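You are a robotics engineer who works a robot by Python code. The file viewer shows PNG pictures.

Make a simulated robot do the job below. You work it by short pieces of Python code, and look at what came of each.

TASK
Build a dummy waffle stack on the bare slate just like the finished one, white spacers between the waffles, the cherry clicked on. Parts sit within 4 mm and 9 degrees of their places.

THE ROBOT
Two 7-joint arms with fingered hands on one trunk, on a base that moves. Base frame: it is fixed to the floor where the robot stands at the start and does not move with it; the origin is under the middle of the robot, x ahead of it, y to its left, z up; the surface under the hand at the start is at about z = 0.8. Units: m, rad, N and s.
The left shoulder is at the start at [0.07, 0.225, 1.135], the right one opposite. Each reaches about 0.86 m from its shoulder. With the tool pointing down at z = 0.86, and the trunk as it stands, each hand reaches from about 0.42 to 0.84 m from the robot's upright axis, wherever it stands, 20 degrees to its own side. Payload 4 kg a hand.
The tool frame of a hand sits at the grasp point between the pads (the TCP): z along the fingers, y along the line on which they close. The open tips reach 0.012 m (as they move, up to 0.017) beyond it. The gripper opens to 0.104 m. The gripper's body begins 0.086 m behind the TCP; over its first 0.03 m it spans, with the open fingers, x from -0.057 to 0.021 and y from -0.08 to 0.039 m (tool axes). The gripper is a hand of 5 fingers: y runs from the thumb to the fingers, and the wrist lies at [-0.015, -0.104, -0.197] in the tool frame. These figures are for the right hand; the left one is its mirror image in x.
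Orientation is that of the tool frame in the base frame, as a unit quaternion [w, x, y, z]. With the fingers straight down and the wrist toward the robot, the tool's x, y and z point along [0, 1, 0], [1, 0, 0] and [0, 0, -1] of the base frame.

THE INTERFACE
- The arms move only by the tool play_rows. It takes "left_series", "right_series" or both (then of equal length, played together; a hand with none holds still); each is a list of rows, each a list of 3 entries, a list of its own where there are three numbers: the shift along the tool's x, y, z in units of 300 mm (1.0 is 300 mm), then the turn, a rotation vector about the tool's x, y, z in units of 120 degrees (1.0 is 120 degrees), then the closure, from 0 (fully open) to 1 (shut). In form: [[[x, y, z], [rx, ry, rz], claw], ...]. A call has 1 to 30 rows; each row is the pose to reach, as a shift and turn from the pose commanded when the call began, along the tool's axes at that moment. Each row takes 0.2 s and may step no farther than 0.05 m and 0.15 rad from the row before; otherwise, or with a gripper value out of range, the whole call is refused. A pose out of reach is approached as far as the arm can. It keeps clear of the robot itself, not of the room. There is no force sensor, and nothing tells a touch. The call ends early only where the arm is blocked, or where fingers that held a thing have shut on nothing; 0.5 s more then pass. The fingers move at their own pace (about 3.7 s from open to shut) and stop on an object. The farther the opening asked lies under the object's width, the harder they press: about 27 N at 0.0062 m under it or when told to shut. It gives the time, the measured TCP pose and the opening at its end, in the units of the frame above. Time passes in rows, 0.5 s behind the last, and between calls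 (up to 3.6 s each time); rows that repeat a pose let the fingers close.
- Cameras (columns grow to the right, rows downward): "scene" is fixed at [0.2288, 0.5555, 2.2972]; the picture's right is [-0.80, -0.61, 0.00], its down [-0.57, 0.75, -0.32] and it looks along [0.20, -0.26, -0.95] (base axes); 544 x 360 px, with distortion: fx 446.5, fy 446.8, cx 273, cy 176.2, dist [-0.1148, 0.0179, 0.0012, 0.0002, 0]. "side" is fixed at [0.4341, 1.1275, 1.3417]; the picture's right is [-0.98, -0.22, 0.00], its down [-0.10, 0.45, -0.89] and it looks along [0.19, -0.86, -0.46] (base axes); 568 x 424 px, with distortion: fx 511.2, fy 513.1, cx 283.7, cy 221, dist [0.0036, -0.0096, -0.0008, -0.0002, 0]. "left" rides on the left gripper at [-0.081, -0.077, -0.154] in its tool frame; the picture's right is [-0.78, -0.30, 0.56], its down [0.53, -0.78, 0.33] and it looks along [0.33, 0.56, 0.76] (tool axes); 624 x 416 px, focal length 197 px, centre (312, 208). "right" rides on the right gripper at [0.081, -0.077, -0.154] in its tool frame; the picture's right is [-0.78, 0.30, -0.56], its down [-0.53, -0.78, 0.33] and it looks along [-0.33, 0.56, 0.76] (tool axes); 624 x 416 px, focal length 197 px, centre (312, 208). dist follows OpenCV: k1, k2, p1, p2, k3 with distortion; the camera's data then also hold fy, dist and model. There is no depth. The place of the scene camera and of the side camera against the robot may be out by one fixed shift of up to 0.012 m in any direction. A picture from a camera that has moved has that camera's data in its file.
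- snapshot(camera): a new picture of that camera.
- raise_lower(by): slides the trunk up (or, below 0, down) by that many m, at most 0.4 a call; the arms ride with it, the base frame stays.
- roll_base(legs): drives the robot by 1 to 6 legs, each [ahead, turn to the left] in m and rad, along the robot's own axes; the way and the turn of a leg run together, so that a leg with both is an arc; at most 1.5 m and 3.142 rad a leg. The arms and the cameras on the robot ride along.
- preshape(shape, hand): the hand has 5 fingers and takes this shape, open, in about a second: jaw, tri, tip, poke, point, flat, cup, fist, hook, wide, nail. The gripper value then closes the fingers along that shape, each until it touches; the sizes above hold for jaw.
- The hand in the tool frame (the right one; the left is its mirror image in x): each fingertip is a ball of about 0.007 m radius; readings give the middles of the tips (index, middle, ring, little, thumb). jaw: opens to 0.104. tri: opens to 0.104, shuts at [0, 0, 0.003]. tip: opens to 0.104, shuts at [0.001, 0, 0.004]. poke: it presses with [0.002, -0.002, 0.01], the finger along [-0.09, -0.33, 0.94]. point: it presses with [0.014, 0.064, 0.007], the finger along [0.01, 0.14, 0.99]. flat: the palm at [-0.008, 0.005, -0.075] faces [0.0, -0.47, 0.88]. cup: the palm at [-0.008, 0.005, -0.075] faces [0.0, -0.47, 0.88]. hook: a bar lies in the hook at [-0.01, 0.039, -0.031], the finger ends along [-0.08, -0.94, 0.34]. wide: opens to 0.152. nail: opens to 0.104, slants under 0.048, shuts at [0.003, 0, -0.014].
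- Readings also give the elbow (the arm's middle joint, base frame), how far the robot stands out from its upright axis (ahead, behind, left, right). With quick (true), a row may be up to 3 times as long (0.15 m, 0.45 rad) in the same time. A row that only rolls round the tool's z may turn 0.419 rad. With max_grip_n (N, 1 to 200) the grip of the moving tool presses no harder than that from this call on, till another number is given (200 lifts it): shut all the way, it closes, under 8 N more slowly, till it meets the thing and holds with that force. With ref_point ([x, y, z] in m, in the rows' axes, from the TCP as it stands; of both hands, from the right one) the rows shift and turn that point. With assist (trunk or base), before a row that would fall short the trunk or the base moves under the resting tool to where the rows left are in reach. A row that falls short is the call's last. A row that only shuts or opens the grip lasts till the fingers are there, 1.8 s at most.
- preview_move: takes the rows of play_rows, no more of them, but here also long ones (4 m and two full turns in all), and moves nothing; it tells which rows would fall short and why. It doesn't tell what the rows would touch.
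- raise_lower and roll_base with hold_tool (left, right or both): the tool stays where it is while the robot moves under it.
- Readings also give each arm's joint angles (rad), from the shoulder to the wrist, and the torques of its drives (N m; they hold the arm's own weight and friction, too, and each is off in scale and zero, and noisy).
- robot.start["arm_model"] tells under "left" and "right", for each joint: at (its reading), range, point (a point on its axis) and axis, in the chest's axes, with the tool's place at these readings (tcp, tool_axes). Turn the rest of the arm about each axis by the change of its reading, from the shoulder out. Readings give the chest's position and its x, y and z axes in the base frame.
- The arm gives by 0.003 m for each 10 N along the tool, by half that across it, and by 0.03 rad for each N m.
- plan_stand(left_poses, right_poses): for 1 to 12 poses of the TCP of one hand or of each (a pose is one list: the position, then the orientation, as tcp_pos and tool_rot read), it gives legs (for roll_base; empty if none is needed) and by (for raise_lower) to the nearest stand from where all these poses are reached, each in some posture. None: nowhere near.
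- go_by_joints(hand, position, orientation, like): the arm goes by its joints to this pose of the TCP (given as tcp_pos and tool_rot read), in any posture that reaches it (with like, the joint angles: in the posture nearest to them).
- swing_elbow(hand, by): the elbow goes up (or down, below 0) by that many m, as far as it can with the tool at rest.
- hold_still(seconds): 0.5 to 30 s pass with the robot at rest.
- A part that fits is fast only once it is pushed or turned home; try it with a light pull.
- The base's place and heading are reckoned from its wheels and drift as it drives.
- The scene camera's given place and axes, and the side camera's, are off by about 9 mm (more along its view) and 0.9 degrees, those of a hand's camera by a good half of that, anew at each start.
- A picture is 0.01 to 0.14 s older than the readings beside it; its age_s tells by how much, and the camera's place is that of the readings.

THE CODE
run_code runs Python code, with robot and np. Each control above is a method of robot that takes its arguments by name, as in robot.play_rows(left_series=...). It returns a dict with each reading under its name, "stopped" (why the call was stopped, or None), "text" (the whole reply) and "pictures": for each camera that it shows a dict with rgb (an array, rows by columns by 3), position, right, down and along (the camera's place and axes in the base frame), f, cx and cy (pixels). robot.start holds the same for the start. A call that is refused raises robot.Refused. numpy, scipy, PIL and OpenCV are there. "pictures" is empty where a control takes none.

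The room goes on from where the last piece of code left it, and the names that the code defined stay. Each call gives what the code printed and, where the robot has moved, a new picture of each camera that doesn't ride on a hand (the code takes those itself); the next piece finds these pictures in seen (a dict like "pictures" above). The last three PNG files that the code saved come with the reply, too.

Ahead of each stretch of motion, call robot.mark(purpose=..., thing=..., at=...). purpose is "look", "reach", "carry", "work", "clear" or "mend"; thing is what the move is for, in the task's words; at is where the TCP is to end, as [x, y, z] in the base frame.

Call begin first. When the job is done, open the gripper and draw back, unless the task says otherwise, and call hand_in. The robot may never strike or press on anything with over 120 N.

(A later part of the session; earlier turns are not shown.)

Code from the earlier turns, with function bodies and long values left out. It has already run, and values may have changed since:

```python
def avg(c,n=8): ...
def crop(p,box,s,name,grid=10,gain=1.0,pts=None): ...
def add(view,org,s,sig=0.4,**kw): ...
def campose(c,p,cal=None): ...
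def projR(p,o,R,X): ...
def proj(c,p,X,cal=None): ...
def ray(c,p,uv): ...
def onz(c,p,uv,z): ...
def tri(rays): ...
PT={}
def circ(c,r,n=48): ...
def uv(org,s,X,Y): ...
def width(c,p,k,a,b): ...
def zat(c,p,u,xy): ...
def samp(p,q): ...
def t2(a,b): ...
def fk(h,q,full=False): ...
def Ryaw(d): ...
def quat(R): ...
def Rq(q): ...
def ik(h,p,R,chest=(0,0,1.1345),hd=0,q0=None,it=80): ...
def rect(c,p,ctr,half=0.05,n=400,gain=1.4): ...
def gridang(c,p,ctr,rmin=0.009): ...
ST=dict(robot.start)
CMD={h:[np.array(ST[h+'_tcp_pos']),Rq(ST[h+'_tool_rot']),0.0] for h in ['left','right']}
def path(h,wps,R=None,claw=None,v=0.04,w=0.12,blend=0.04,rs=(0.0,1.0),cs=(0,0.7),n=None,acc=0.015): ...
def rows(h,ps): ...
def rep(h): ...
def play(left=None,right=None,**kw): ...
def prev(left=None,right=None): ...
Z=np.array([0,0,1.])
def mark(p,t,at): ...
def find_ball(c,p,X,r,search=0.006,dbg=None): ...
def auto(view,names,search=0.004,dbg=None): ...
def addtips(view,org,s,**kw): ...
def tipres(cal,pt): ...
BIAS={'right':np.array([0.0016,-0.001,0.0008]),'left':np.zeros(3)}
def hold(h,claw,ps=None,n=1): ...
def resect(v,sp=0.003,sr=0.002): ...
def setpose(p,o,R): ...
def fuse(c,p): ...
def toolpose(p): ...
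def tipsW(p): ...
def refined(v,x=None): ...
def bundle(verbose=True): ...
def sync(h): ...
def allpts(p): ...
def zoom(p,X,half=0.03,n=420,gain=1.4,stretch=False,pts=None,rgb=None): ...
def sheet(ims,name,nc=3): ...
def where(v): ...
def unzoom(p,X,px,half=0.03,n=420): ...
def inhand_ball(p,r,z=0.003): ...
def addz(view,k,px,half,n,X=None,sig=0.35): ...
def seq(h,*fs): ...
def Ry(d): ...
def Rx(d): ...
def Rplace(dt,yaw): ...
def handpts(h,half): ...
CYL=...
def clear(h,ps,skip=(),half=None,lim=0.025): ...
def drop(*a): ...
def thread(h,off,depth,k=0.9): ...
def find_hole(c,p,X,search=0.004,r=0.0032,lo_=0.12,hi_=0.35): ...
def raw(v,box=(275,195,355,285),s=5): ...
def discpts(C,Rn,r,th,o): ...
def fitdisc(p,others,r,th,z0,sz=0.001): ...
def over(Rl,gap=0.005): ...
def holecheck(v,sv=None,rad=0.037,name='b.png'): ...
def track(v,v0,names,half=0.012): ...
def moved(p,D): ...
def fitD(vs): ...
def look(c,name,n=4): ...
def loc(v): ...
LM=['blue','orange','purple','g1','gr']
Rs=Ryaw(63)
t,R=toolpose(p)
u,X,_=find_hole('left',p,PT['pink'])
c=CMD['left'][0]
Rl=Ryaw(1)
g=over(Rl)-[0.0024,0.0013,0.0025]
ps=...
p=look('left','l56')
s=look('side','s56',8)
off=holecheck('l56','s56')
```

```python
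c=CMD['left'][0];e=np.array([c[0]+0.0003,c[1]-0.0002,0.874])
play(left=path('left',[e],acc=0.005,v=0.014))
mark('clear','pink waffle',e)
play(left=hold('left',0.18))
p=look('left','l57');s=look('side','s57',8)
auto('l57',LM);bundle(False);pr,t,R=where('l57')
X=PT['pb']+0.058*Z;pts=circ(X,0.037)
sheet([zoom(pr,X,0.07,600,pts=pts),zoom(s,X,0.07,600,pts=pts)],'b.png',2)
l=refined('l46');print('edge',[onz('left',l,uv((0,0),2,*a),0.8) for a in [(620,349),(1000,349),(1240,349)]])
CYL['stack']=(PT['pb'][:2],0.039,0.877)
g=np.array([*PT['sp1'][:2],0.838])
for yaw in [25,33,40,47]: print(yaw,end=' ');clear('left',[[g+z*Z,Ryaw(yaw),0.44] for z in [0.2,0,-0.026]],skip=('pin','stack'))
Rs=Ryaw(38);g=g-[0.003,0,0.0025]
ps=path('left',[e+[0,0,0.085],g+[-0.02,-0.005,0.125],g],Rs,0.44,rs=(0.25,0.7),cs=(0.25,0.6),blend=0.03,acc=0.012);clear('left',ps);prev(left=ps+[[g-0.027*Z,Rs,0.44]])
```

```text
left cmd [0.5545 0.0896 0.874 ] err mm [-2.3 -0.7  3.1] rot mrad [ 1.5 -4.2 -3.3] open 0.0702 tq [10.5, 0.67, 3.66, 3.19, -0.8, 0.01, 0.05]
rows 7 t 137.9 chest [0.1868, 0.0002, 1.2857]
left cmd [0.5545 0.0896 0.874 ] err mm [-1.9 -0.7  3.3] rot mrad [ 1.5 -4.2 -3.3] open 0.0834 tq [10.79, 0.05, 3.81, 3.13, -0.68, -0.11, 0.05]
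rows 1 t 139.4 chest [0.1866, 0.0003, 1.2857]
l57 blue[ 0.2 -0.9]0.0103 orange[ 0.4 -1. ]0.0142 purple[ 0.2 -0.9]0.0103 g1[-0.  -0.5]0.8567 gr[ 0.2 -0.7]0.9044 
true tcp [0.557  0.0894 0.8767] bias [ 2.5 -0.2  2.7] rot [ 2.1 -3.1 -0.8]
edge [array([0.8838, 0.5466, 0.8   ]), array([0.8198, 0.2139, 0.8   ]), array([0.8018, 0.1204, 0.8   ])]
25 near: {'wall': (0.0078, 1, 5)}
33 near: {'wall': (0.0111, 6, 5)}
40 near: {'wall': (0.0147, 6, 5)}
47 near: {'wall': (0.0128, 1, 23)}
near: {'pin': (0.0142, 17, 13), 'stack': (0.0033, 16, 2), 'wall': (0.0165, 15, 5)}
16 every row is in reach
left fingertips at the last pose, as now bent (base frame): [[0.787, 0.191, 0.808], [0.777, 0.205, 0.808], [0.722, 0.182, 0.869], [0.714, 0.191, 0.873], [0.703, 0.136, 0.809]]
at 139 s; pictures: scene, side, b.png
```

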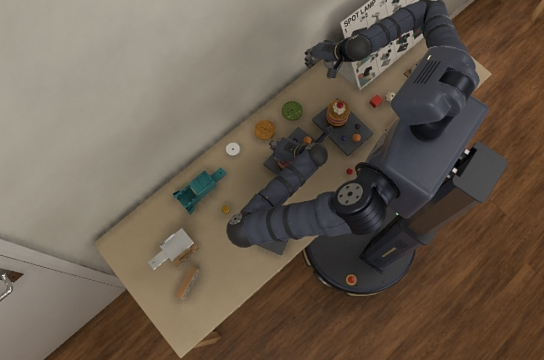

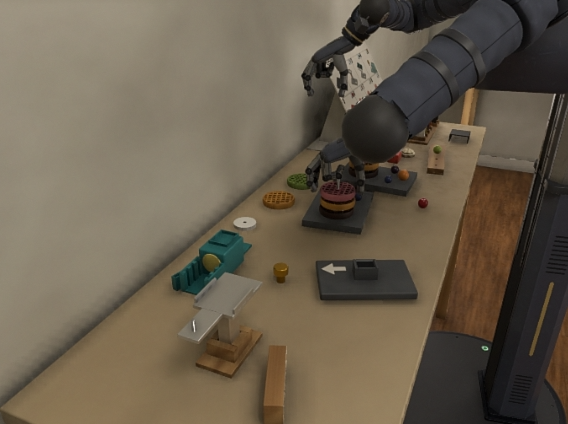

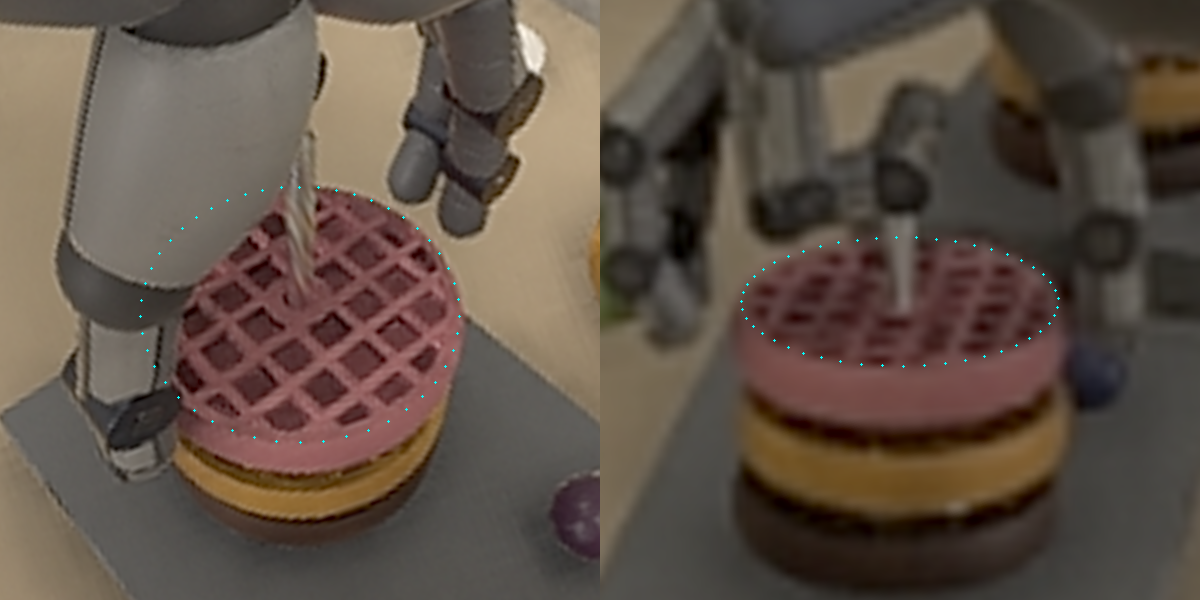

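```python
mark('reach','white spacer',g)
play(left=ps)
p=look('left','l58');s=look('side','s58',8);print(ST['left_fingertips'])
auto('l58',['sp1','g1'],0.006);bundle(['sp1']);p,t,R=where('l58');print(gridang('left',refined('l57'),PT['g1']))
crop(p,(0,0,624,416),2,'a.png',20,1.3,pts=allpts(p))
```

```text
left cmd [0.7445 0.1667 0.8355] err mm [-1.4  0.5  3.8] rot mrad [-2.7 -0.9 -3.6] open 0.0578 tq [15.21, 0.65, 4.53, 1.94, -0.75, -0.15, 0.07]
rows 15 t 142.8 chest [0.1868, 0.0003, 1.2851]
[[-0.0087, 0.0359, 0.0036], [0.0094, 0.0362, 0.0038], [0.025, -0.0069, -0.0567], [0.0367, -0.0085, -0.062], [-0.0006, -0.0368, 0.003]]
l58 sp1[0.5 0.4]0.9961 g1[2.  1.7]1.0000 
left [ 2.   7.5 -4.8  1.1  4.2 -1.9] [0.3 0.3 0.5 0.9 0.9 0.7]
right [  5.2  -1.4   0.5 -11.4   0.7 -10.4] [0.3 0.3 0.5 0.8 1.  0.7]
sp1 [0.7476 0.1666 0.8079] [0.5 0.3 0.5]
rms 0.34620230920094947
true tcp [0.7473 0.168  0.8396] bias [2.7 1.3 4.1] rot [-2.7 -0.2 -1.6]
(np.float64(8.0), np.float64(0.011000000000000001))
at 143 s; pictures: scene, side, a.png
```

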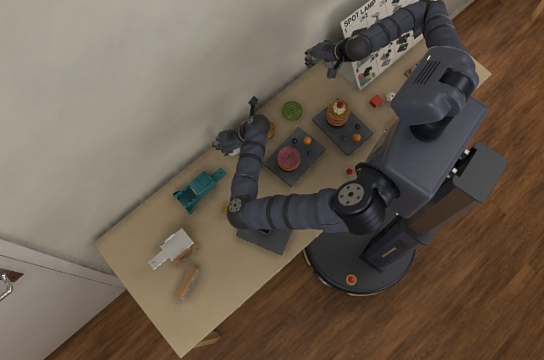

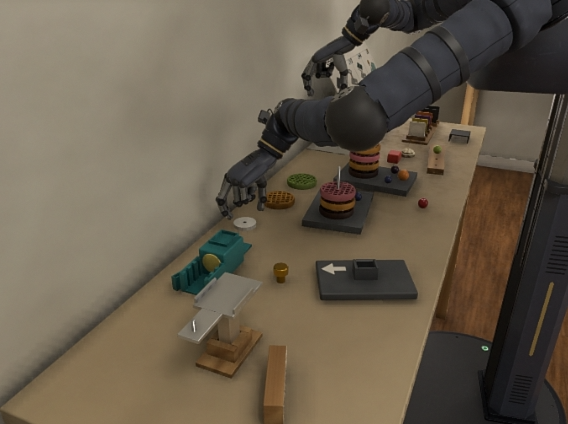

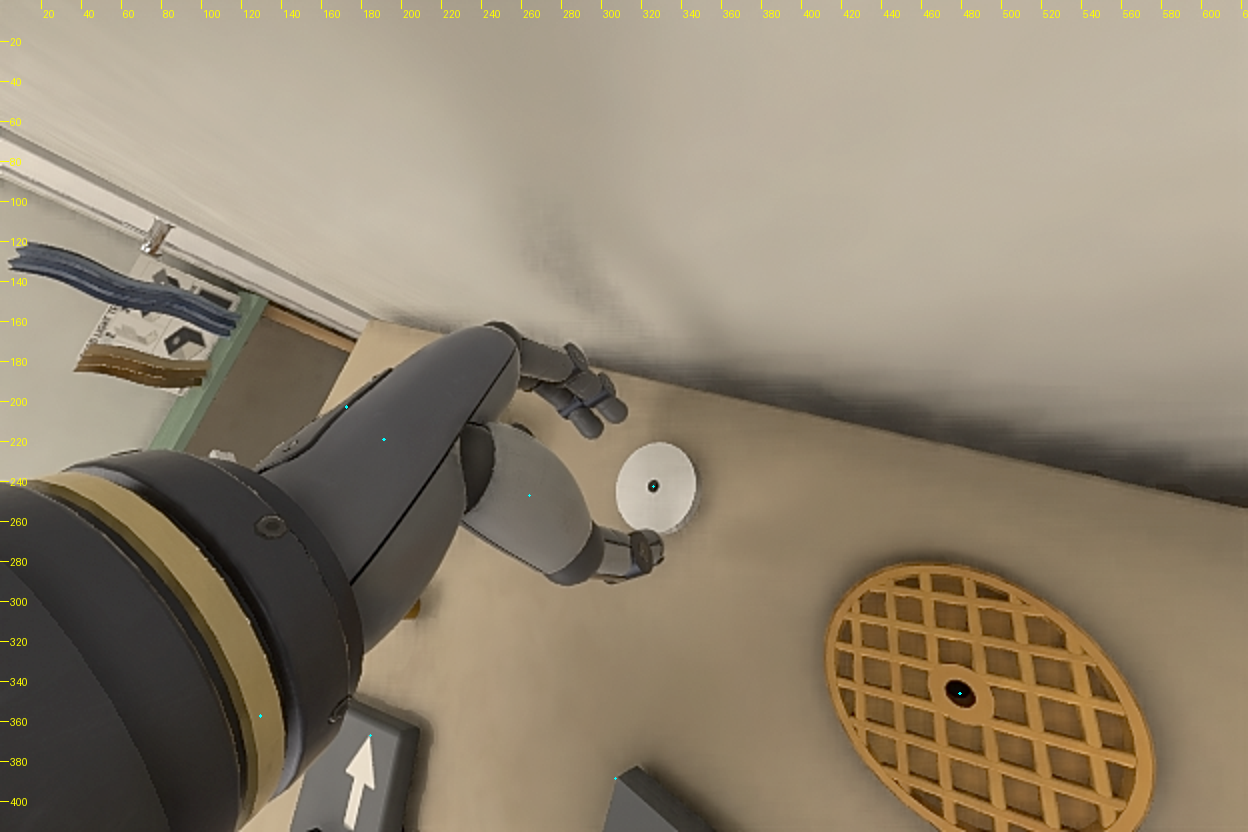

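```python
g=np.array([*PT['sp1'][:2],0.8114])+Rs@[0,0.0008,0]-BIAS['left']*[1,0.7,0.92]
mark('reach','white spacer',g)
play(left=hold('left',1.0,path('left',[g],acc=0.006)),max_grip_n=3)
p=look('left','l59');s=look('side','s59',8);print(ST['left_fingertips'])
auto('l59',['g1']);bundle(False);p,t,R=where('l59')
u,X,_=find_hole('left',p,PT['sp1']);print('hole',u,X-PT['sp1'],'in tool',R.T@(X-t))
sheet([zoom(q,t,0.05,600,pts=np.vstack([tipsW(p),circ(X,0.025)])) for q in (p,s)],'b.png',2)
```

```text
left cmd [0.7455 0.1663 0.8076] err mm [-1.   0.6  5.2] rot mrad [-0.8 -6.3 -1.8] open 0.0425 tq [13.49, -0.05, 3.66, 2.17, -0.15, 0.14, 0.03]
rows 5 t 145.4 chest [0.1848, -0.0001, 1.2857]
[[-0.0086, 0.027, 0.0038], [0.0093, 0.027, 0.0038], [0.0247, -0.0067, -0.0593], [0.0366, -0.0083, -0.0642], [0.0, -0.0317, 0.0032]]
l59 g1[1.2 1.1]0.9966 
true tcp [0.7485 0.1667 0.8122] bias [3.  0.5 4.6] rot [-2.4 -4.2 -1.2]
hole [311.5107 238.2761] [-0.     -0.0003  0.    ] in tool [ 0.0003 -0.001   0.0043]
at 145 s; pictures: scene, side, b.png
```

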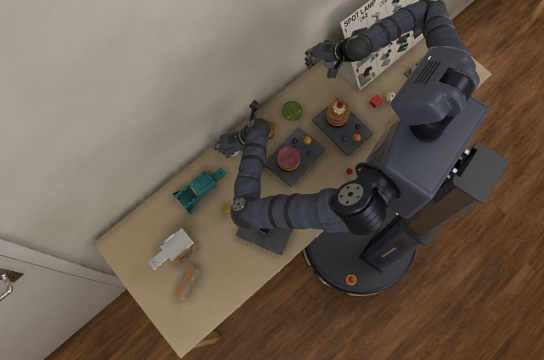

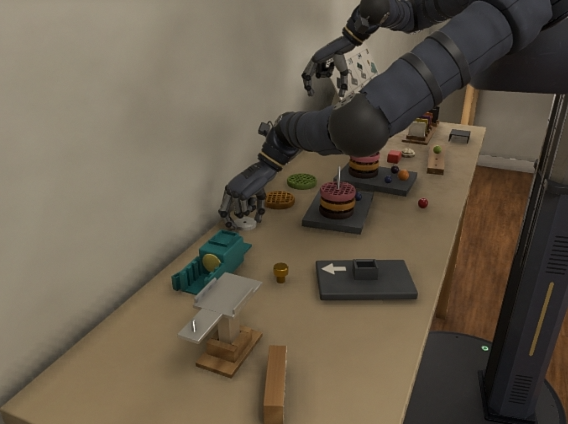

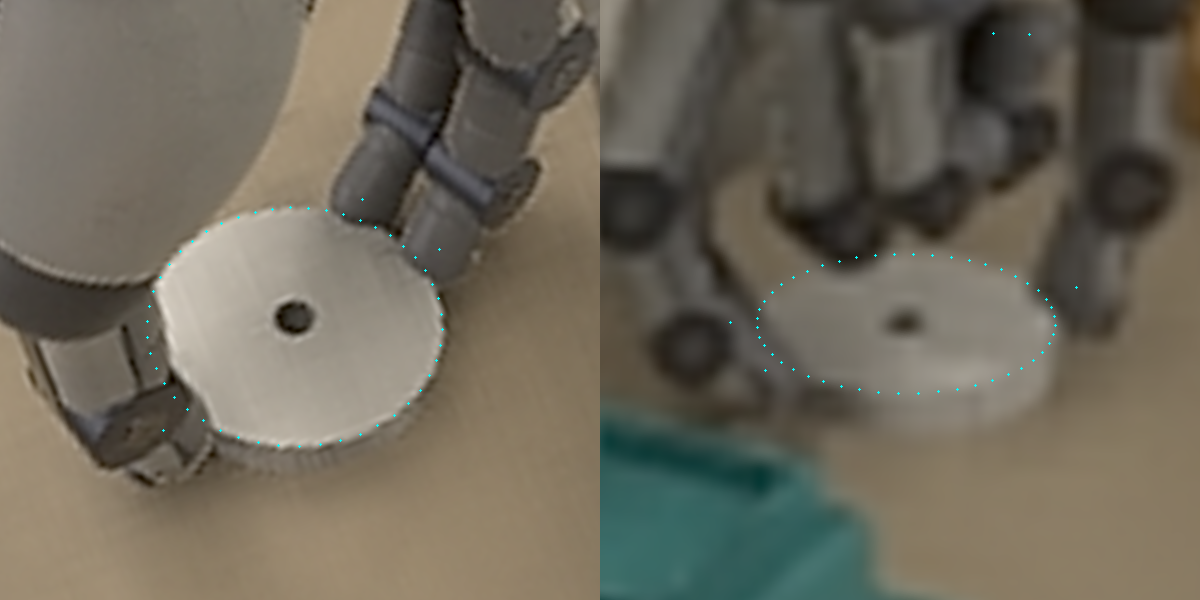

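```python
HT=R.T@(X-t);TH=0.008;RT=np.eye(3)
mark('carry','white spacer',[*PT['pb'][:2],0.889])
c=CMD['left'][0];Rl=Ryaw(5);g=over(Rl)-[0.002,0.0003,0.0026]
ps=path('left',[c+[-0.002,0,0.05],[0.66,0.135,0.962],g+0.018*Z,g],Rl,blend=0.04,acc=0.006,v=0.035,rs=(0.3,0.9));clear('left',ps,half=0.022)
play(left=ps,max_grip_n=2.5)
p=look('left','l60');s=look('side','s60',8);print(ST['left_fingertips'])
auto('l60',LM,0.005);track('l60','l50',['c2','c3','c4','m1','arrow']);bundle(False);print(resect('l60')[1]);off=holecheck('l60','s60',0.025)
```

```text
near: {'wall': (0.0176, 0, 5), 'pin': (0.0215, 25, 2)}
left cmd [0.5536 0.0895 0.9423] err mm [ 0.3 -0.7  2.7] rot mrad [ 0.2 -5.7  3.3] open 0.0421 tq [10.8, -0.09, 3.64, 2.54, -0.74, -0.03, 0.02]
rows 14 t 148.7 chest [0.1854, -0.0009, 1.2862]
[[-0.0086, 0.027, 0.0038], [0.0093, 0.027, 0.0038], [0.0247, -0.0067, -0.0593], [0.0363, -0.0067, -0.0662], [0.0, -0.0317, 0.0032]]
l60 blue[-0.4 -1. ]0.0090 orange[-0.4 -1. ]0.0142 purple[-0.3 -0.8]0.0102 g1[-0.2 -0.5]0.9558 gr[-0.5 -0.5]0.9767 
{'blue': [0.0, -0.1], 'orange': [-0.1, 0.0], 'purple': [-0.0, -0.1], 'g1': [0.0, -0.1], 'gr': [0.1, -0.1], 'c2': [-0.0, 0.0], 'c3': [-0.0, 0.3], 'c4': [0.1, 0.1], 'm1': [-0.1, -0.0], 'arrow': [0.2, 0.1]}
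true tcp [0.557  0.0879 0.9451] bias [ 3.4 -1.7  2.8] rot [-0.9 -4.8  4. ]
hole px [311.956 238.336] in tool [-0.0002 -0.0014  0.0043] bottom - pin top [ 1.1 -2.5  5.2]
at 149 s; pictures: scene, side, b.png
```

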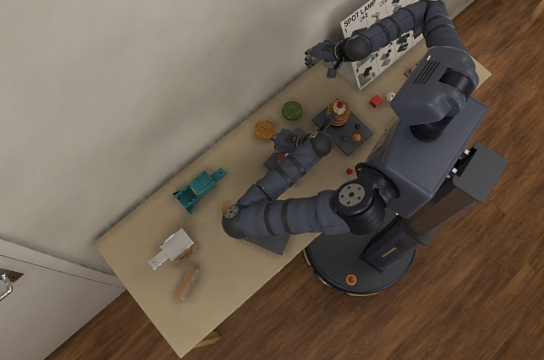

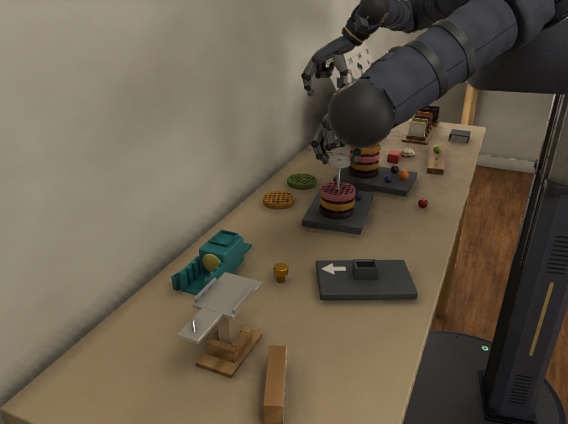

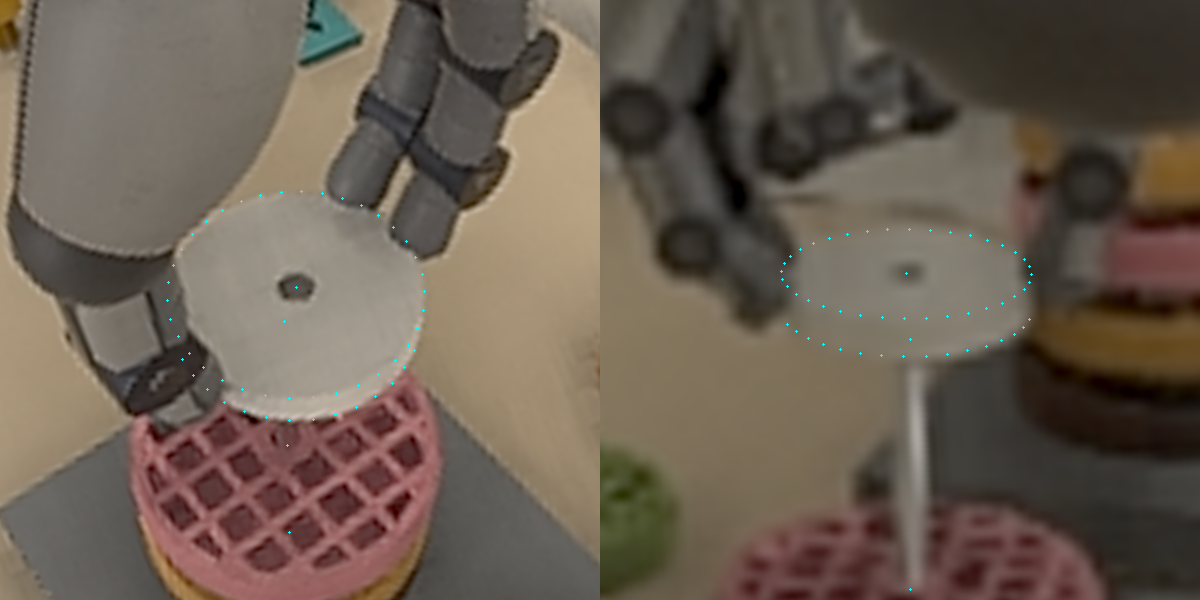

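```python
thread('left',off,0.007,0.75)
p=look('left','l61');s=look('side','s61',8)
auto('l61',LM);track('l61','l60',['c2','c3','c4','m1','arrow']);bundle(False);off=holecheck('l61','s61',0.025)
```

```text
left cmd [0.5528 0.0914 0.93  ] err mm [0.2 0.7 2.8] rot mrad [ 0.2 -5.7  3.3] open 0.042 tq [10.7, 0.45, 3.36, 2.27, -0.5, -0.05, -0.04]
rows 4 t 149.9 chest [0.1855, -0.0011, 1.2862]
l61 blue[-0.6 -0.5]0.0091 orange[-0.4 -0.6]0.0142 purple[-0.4 -0.4]0.0102 g1[-0.4 -0.1]0.8754 gr[-0.6 -0.1]1.0000 
true tcp [0.5554 0.0915 0.933 ] bias [2.6 0.1 3. ] rot [-1.3 -4.1  3.7]
hole px [312.1647 238.0074] in tool [-0.0005 -0.0012  0.0043] bottom - pin top [-0.3  0.9 -6.9]
at 150 s; pictures: scene, side, b.png
```

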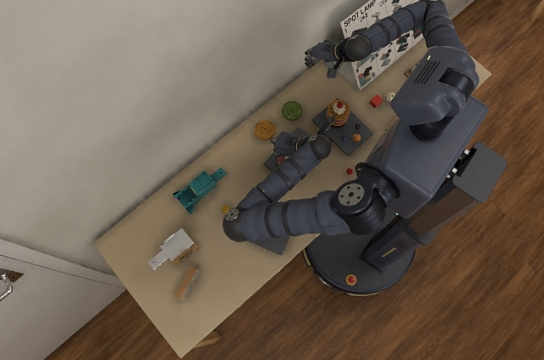

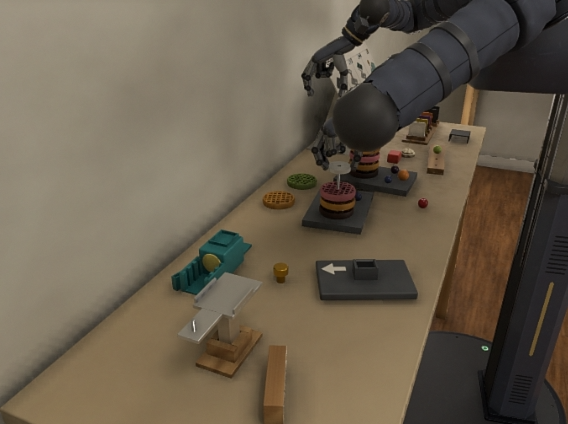

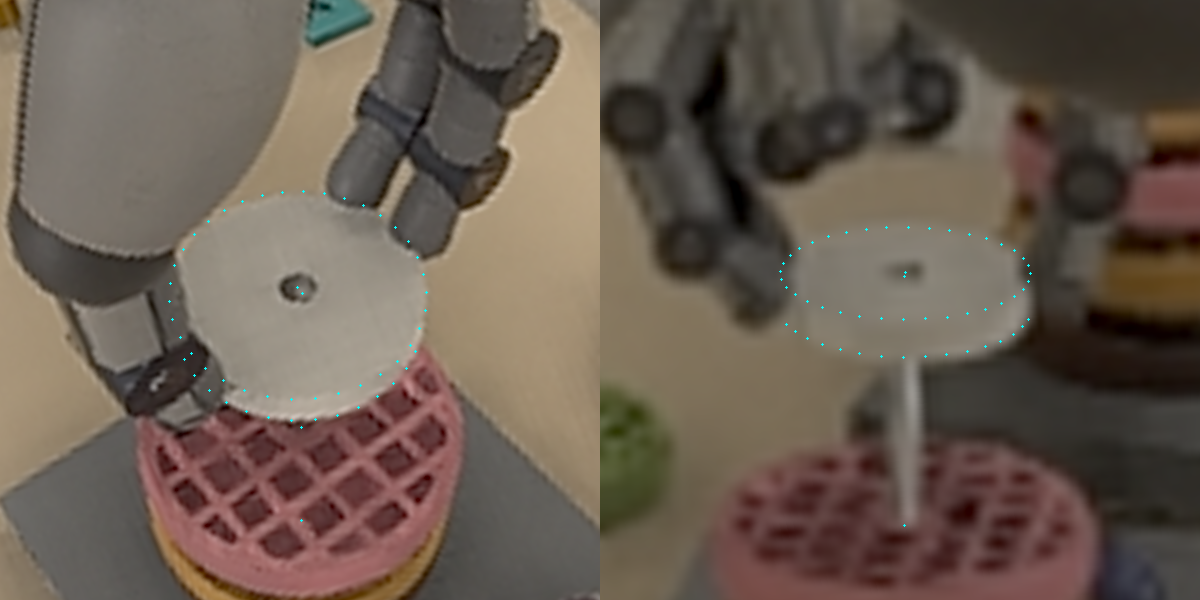

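```python
c=CMD['left'][0];e=np.array([c[0]+0.0003,c[1]-0.0009,0.887])
play(left=path('left',[c+[0.0003,-0.0009,-0.003],e],acc=0.004,v=0.014,blend=0.002))
mark('clear','white spacer',e)
play(left=hold('left',0.44))
p=look('left','l62');s=look('side','s62',8)
auto('l62',LM);bundle(False);pr,t,R=where('l62')
X=PT['pb']+0.066*Z;pts=circ(X,0.025)
sheet([zoom(pr,X,0.07,600,pts=pts),zoom(s,X,0.07,600,pts=pts)],'b.png',2)
Rs=Ryaw(18);g=np.array([*PT['g1'][:2],0.843])-[0.003,0,0.003]
ps=path('left',[e+[0,0,0.072],g+[-0.012,0.003,0.118],g],Rs,0.15,rs=(0.25,0.7),cs=(0.0,0.5),blend=0.03,acc=0.012);clear('left',ps);prev(left=ps+[[g-0.03*Z,Rs,0.15]])
def handgap(h,ps):
    o='left' if h=='right' else 'right';A,ra=handpts(o,0.04);A=CMD[o][0]+A@CMD[o][1].T;B,rb=handpts(h,0.04)
    print('gap between hands',min((np.linalg.norm((t_+B@R_.T)[:,None]-A[None],axis=2)-rb[:,None]-ra[None]).min() for t_,R_,_ in ps))
handgap('left',ps)
```

```text
left cmd [0.5531 0.0905 0.887 ] err mm [-1.5  0.1  1.8] rot mrad [ 0.2 -5.7  3.3] open 0.042 tq [10.04, 0.55, 3.53, 3.25, -0.47, -0.12, 0.0]
rows 6 t 151.4 chest [0.1849, -0.0011, 1.2861]
left cmd [0.5531 0.0905 0.887 ] err mm [-0.3  1.4  2.6] rot mrad [ 0.2 -5.7  3.3] open 0.0593 tq [11.09, 0.41, 3.6, 2.99, -0.73, -0.1, 0.02]
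rows 1 t 152.9 chest [0.1846, -0.001, 1.2861]
l62 blue[-1.7 -0.3]0.0096 orange[-2.  -0.8]0.0142 purple[-1.5 -0.6]0.0103 g1[-1.1 -0.1]0.9501 gr[-1.8  0.1]0.8970 
true tcp [0.5548 0.0903 0.8887] bias [ 1.7 -0.2  1.7] rot [-1.  -4.   3.3]
near: {'pin': (0.0152, 0, 13), 'stack': (-0.0015, 0, 2), 'wall': (0.0236, 11, 5)}
12 every row is in reach
left fingertips at the last pose, as now bent (base frame): [[0.735, 0.04, 0.809], [0.73, 0.057, 0.809], [0.684, 0.059, 0.869], [0.679, 0.07, 0.875], [0.662, 0.026, 0.81]]
gap between hands 0.03297704724449087
at 153 s; pictures: scene, side, b.png
```

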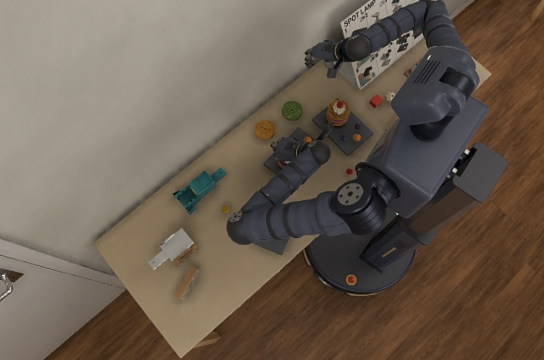

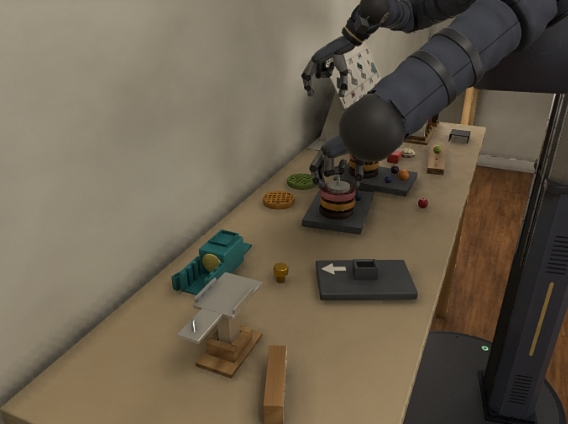

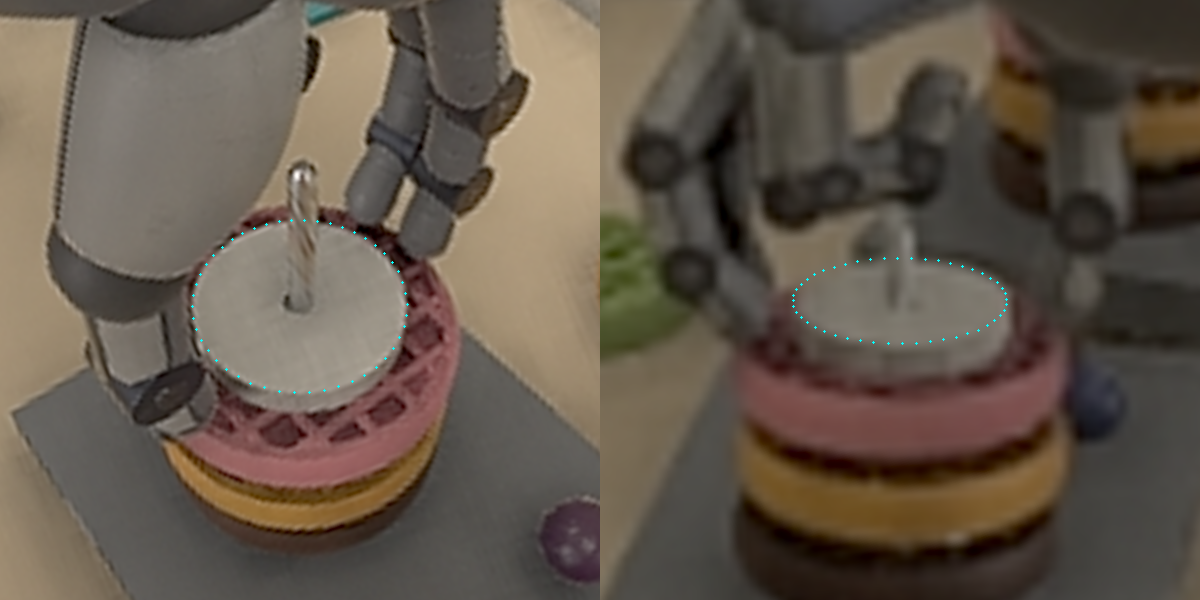

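```python
mark('reach','golden waffle',[*PT['g1'][:2],0.8125])
play(left=ps)
p=look('left','l63');auto('l63',['g1','gr'],0.006);bundle(False);p,t,R=where('l63');print(gridang('left',p,PT['g1']))
crop(p,(0,0,624,416),2,'a.png',20,1.3,pts=allpts(p))
assert np.linalg.norm(BIAS['left']-[0.003,0,0.003])<0.004
g=np.array([*PT['g1'][:2],0.8127])+Rs@[0,0.001,0]-BIAS['left']*[1,0.7,1]
play(left=hold('left',1.0,path('left',[g],acc=0.007)),max_grip_n=5)
p=look('left','l64');s=look('side','s64',8);print(ST['left_fingertips'])
auto('l64',['gr']);bundle(False);p,t,R=where('l64')
u,X,_=find_hole('left',p,PT['g1']);print('hole',u,X-PT['g1'],'in tool',R.T@(X-t),gridang('left',p,X))
HT=R.T@(X-t);TH=0.014;RT=np.eye(3)
sheet([zoom(q,t,0.06,600,pts=np.vstack([tipsW(p),circ(X,0.037)])) for q in (p,s)],'b.png',2)
c=CMD['left'][0];Rl=Ryaw(6);g=over(Rl)-[0.0025,-0.0003,0.0027]
ps=path('left',[[c[0]-0.004,c[1]+0.002,0.915],[0.635,0.068,0.963],g+0.016*Z,g],Rl,blend=0.035,acc=0.009,v=0.035,rs=(0.35,0.9));clear('left',ps,half=0.036);prev(left=ps);handgap('left',ps)
```

```text
left cmd [0.699  0.0374 0.84  ] err mm [-0.9  0.4  2.8] rot mrad [-3.5 -4.9 -4.8] open 0.091 tq [14.8, -1.87, 4.54, 2.23, -0.76, 0.02, 0.08]
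rows 11 t 155.6 chest [0.1856, 0.0012, 1.286]
l63 g1[ 0.4 -1. ]0.9540 gr[ 0.4 -1.8]1.0000 
true tcp [0.7009 0.0375 0.8433] bias [1.8 0.1 3.3] rot [-2.3 -4.  -3.7]
(np.float64(8.0), np.float64(0.011000000000000001))
left cmd [0.7012 0.0376 0.8094] err mm [ 1.  -0.5  2.8] rot mrad [-3.5 -4.9 -4.8] open 0.0723 tq [14.96, -1.26, 4.47, 2.3, -0.78, -0.01, 0.02]
rows 5 t 158.7 chest [0.1858, 0.001, 1.286]
[[-0.0088, 0.0404, 0.0038], [0.0077, 0.0407, 0.0037], [0.0255, -0.0075, -0.0604], [0.0367, -0.0075, -0.0644], [0.0003, -0.0448, 0.0037]]
l64 gr[ 0.8 -1.6]1.0000 
true tcp [0.7055 0.0371 0.8126] bias [ 4.3 -0.5  3.2] rot [-2.8 -4.1 -4.1]
hole [307.1313 237.4964] [0.0021 0.0011 0.    ] in tool [ 0.0017 -0.0008 -0.0013] (np.float64(7.0), np.float64(0.011000000000000001))
near: {'wall': (0.0247, 0, 5)}
11 every row is in reach
left fingertips at the last pose, as now bent (base frame): [[0.594, 0.085, 0.941], [0.592, 0.102, 0.941], [0.542, 0.114, 1.005], [0.54, 0.125, 1.01], [0.507, 0.085, 0.942]]
gap between hands 0.036368928268973505
at 159 s; pictures: scene, side, a.png, b.png
```

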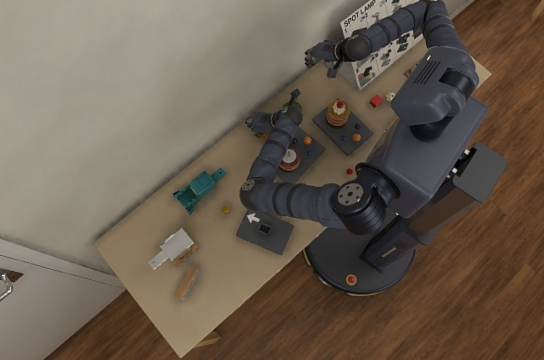

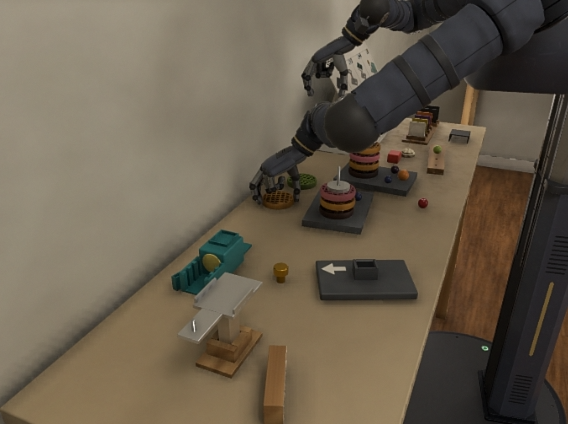

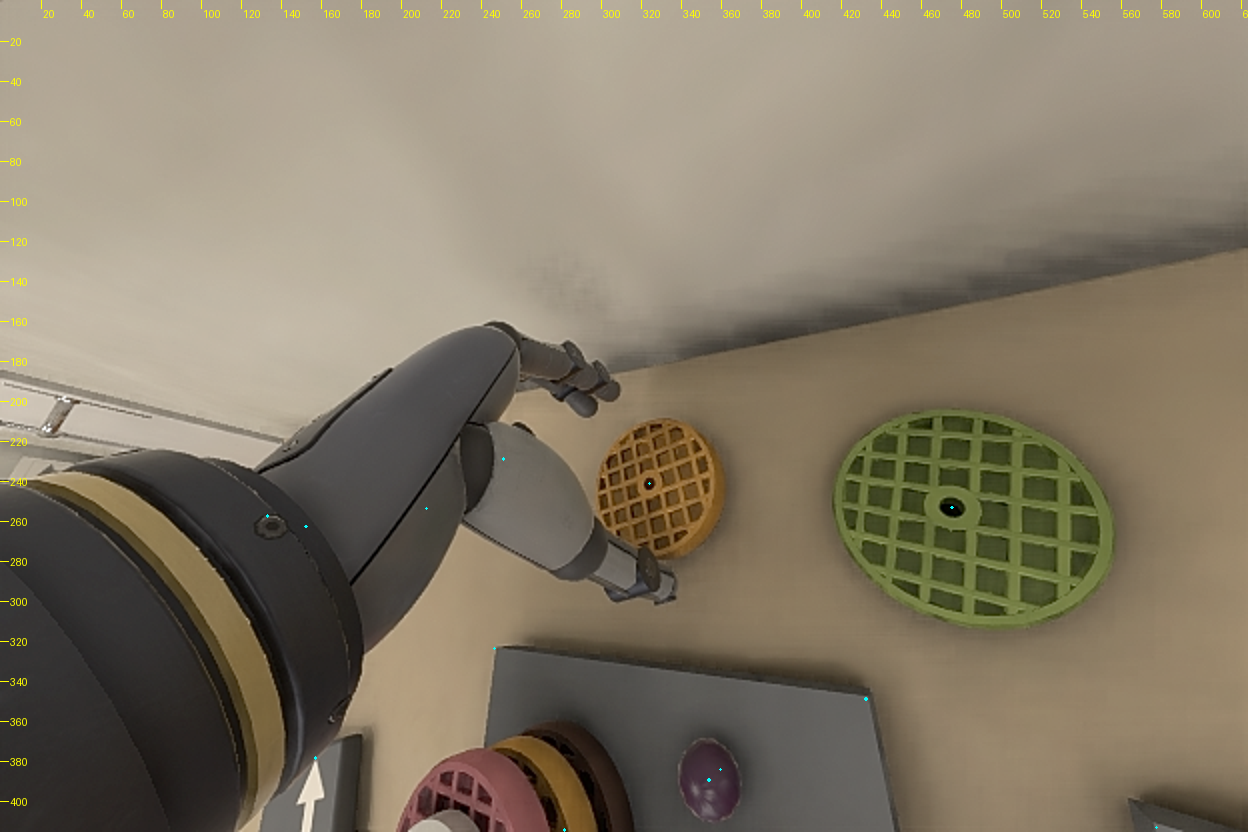

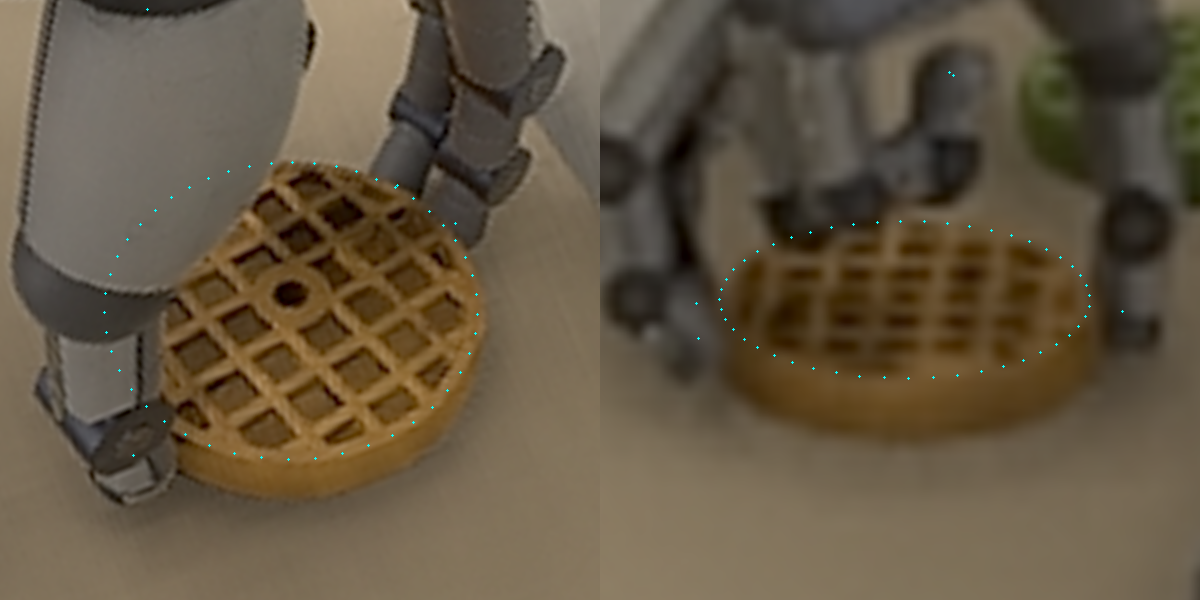

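```python
mark('carry','golden waffle',[*PT['pb'][:2],0.898])
play(left=ps)
LM=['blue','orange','purple','gr']
p=look('left','l65');s=look('side','s65',8);print(ST['left_fingertips'])
auto('l65',LM,0.005);track('l65','l60',['c2','c3','c4','m1','arrow']);bundle(False);print(resect('l65')[1]);off=holecheck('l65','s65')
```

```text
left cmd [0.5532 0.0888 0.9426] err mm [ 0.1 -0.4  1.9] rot mrad [-1.3 -1.5  0. ] open 0.0715 tq [10.89, -0.1, 3.79, 2.5, -0.88, -0.15, 0.03]
rows 11 t 161.4 chest [0.1862, 0.0004, 1.2859]
[[-0.0084, 0.0414, 0.004], [0.0098, 0.0411, 0.0041], [0.0249, -0.0047, -0.0638], [0.0371, -0.0061, -0.0696], [0.0003, -0.0448, 0.0037]]
l65 blue[-0.4 -0.4]0.0090 orange[-0.3 -0.5]0.0142 purple[-0.4 -0.5]0.0100 gr[-0.3 -0.4]1.0000 
{'blue': [-0.0, -0.3], 'orange': [-0.1, -0.1], 'purple': [0.0, -0.1], 'gr': [-0.0, -0.1], 'c2': [0.1, -0.0], 'c3': [0.0, 0.7], 'c4': [0.2, 0.1], 'm1': [-0.2, -0.0], 'arrow': [0.1, 0.1]}
true tcp [0.5564 0.0885 0.945 ] bias [ 3.2 -0.3  2.4] rot [-0.9 -0.1  2.8]
hole px [306.8578 237.706 ] in tool [ 0.002  -0.0008 -0.0013] bottom - pin top [0.6 0.3 4.7]
at 161 s; pictures: scene, side, b.png
```

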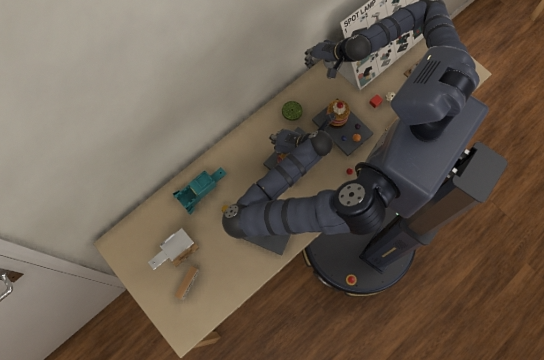

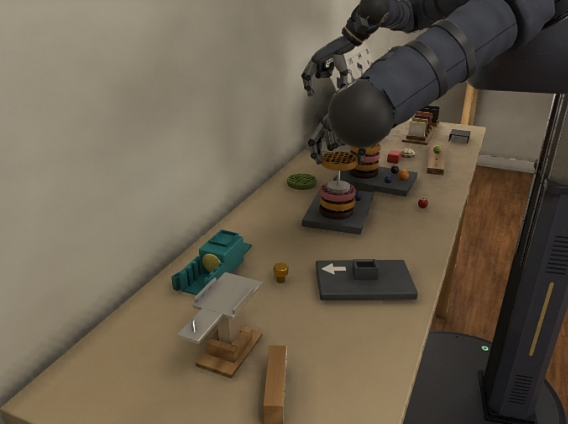

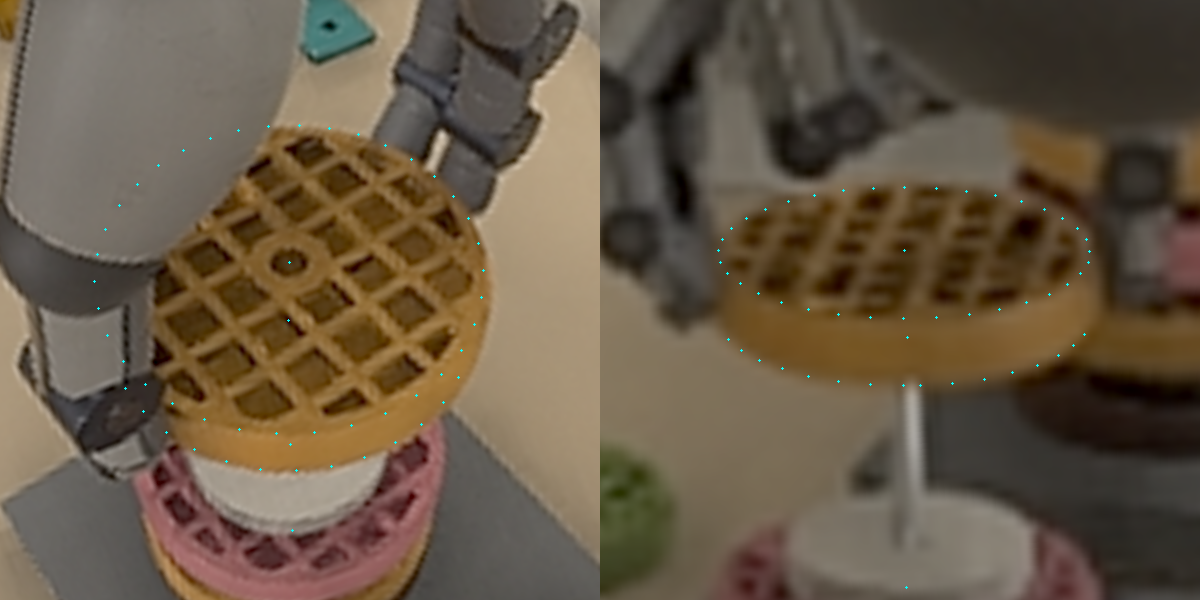

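```python
thread('left',off,0.006,0.7)
p=look('left','l66');s=look('side','s66',8)
auto('l66',LM);track('l66','l65',['c2','c4','m1','arrow']);bundle(False);off=holecheck('l66','s66',name='a.png')
pr,t,R=where('l66');u=find_hole('left',pr,t+R@HT)[0]
assert np.linalg.norm(u-[306.86,237.7])<1.2 and off[2]<-0.004
c=CMD['left'][0];d=-0.7*off*[1,1,0];e=c+d+(0.885-(PT['pt'][2]+off[2]))*Z
play(left=path('left',[c+d-0.003*Z,e],acc=0.004,v=0.014,blend=0.002))
mark('clear','golden waffle',e)
play(left=hold('left',0.17))
p=look('left','l67');s=look('side','s67',8)
auto('l67',LM);bundle(False);pr,t,R=where('l67')
X=PT['pb']+0.080*Z;pts=circ(X,0.037)
sheet([zoom(pr,X,0.07,600,pts=pts),zoom(s,X,0.07,600,pts=pts)],'b.png',2)
CYL['stack']=(PT['pb'][:2],0.039,0.899)
ims=[rect('right',refined('r46'),[*PT['mch'][:2],0.905],0.03,500),rect('right',refined('r45'),[*PT['cream'][:2],0.807],0.03,500),rect('right',refined('r13'),[*PT['cream'][:2],0.807],0.03,500),zoom(refined('l19'),np.array([*PT['mch'][:2],0.912]),0.03,500),zoom(refined('l20'),PT['cream']-0.01*Z,0.03,500),zoom(refined('r7'),np.array([*PT['mch'][:2],0.912]),0.03,500)]
sheet(ims,'c.png');print(PT['cream'],PT['mch'],PT['cherry'],PT['pt'])
```

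```text
left cmd [0.5528 0.0885 0.9319] err mm [-0.7 -0.6  0.4] rot mrad [ 0. -0.  0.] open 0.0701 tq [11.0, 0.39, 3.69, 2.97, -0.63, -0.02, 0.03]
rows 4 t 162.7 chest [0.1862, 0.0002, 1.2859]
l66 blue[-0.5 -0.4]0.0090 orange[-0.4 -0.2]0.0140 purple[-0.3 -0.3]0.0100 gr[-0.4  0.2]1.0000 
true tcp [0.5556 0.088  0.9332] bias [ 2.9 -0.6  1.4] rot [-0.1  0.5  3.3]
hole px [306.5429 237.6882] in tool [ 0.0024 -0.0007 -0.0013] bottom - pin top [ 0.   0.2 -7. ]
true tcp [0.5556 0.088  0.9332] bias [ 2.9 -0.6  1.4] rot [-0.1  0.5  3.3]
left cmd [0.5528 0.0884 0.8963] err mm [-1.3 -0.2  1.3] rot mrad [ 0. -0.  0.] open 0.0722 tq [11.31, -0.25, 3.81, 3.21, -0.81, -0.04, 0.09]
rows 5 t 164.0 chest [0.1861, 0.0002, 1.2856]
left cmd [0.5528 0.0884 0.8963] err mm [-1.1 -0.4  1.8] rot mrad [-1.5  1.3  0. ] open 0.0866 tq [11.01, 0.04, 3.49, 2.97, -0.66, -0.1, 0.02]
rows 1 t 165.3 chest [0.1861, 0.0001, 1.2856]
l67 blue[0.2 0. ]0.0095 orange[-0.2 -0.7]0.0140 purple[-0.3 -0.6]0.0102 gr[-0.2 -0.2]0.9824 
true tcp [0.5562 0.0878 0.8978] bias [ 3.4 -0.6  1.4] rot [0.1 0.5 2.4]
[ 0.4042 -0.3609  0.8205] [ 0.5169 -0.1516  0.9294] [ 0.3636 -0.0168  0.8108] [0.5547 0.0901 0.9276]
at 165 s; pictures: scene, side, a.png, b.png, c.png
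```

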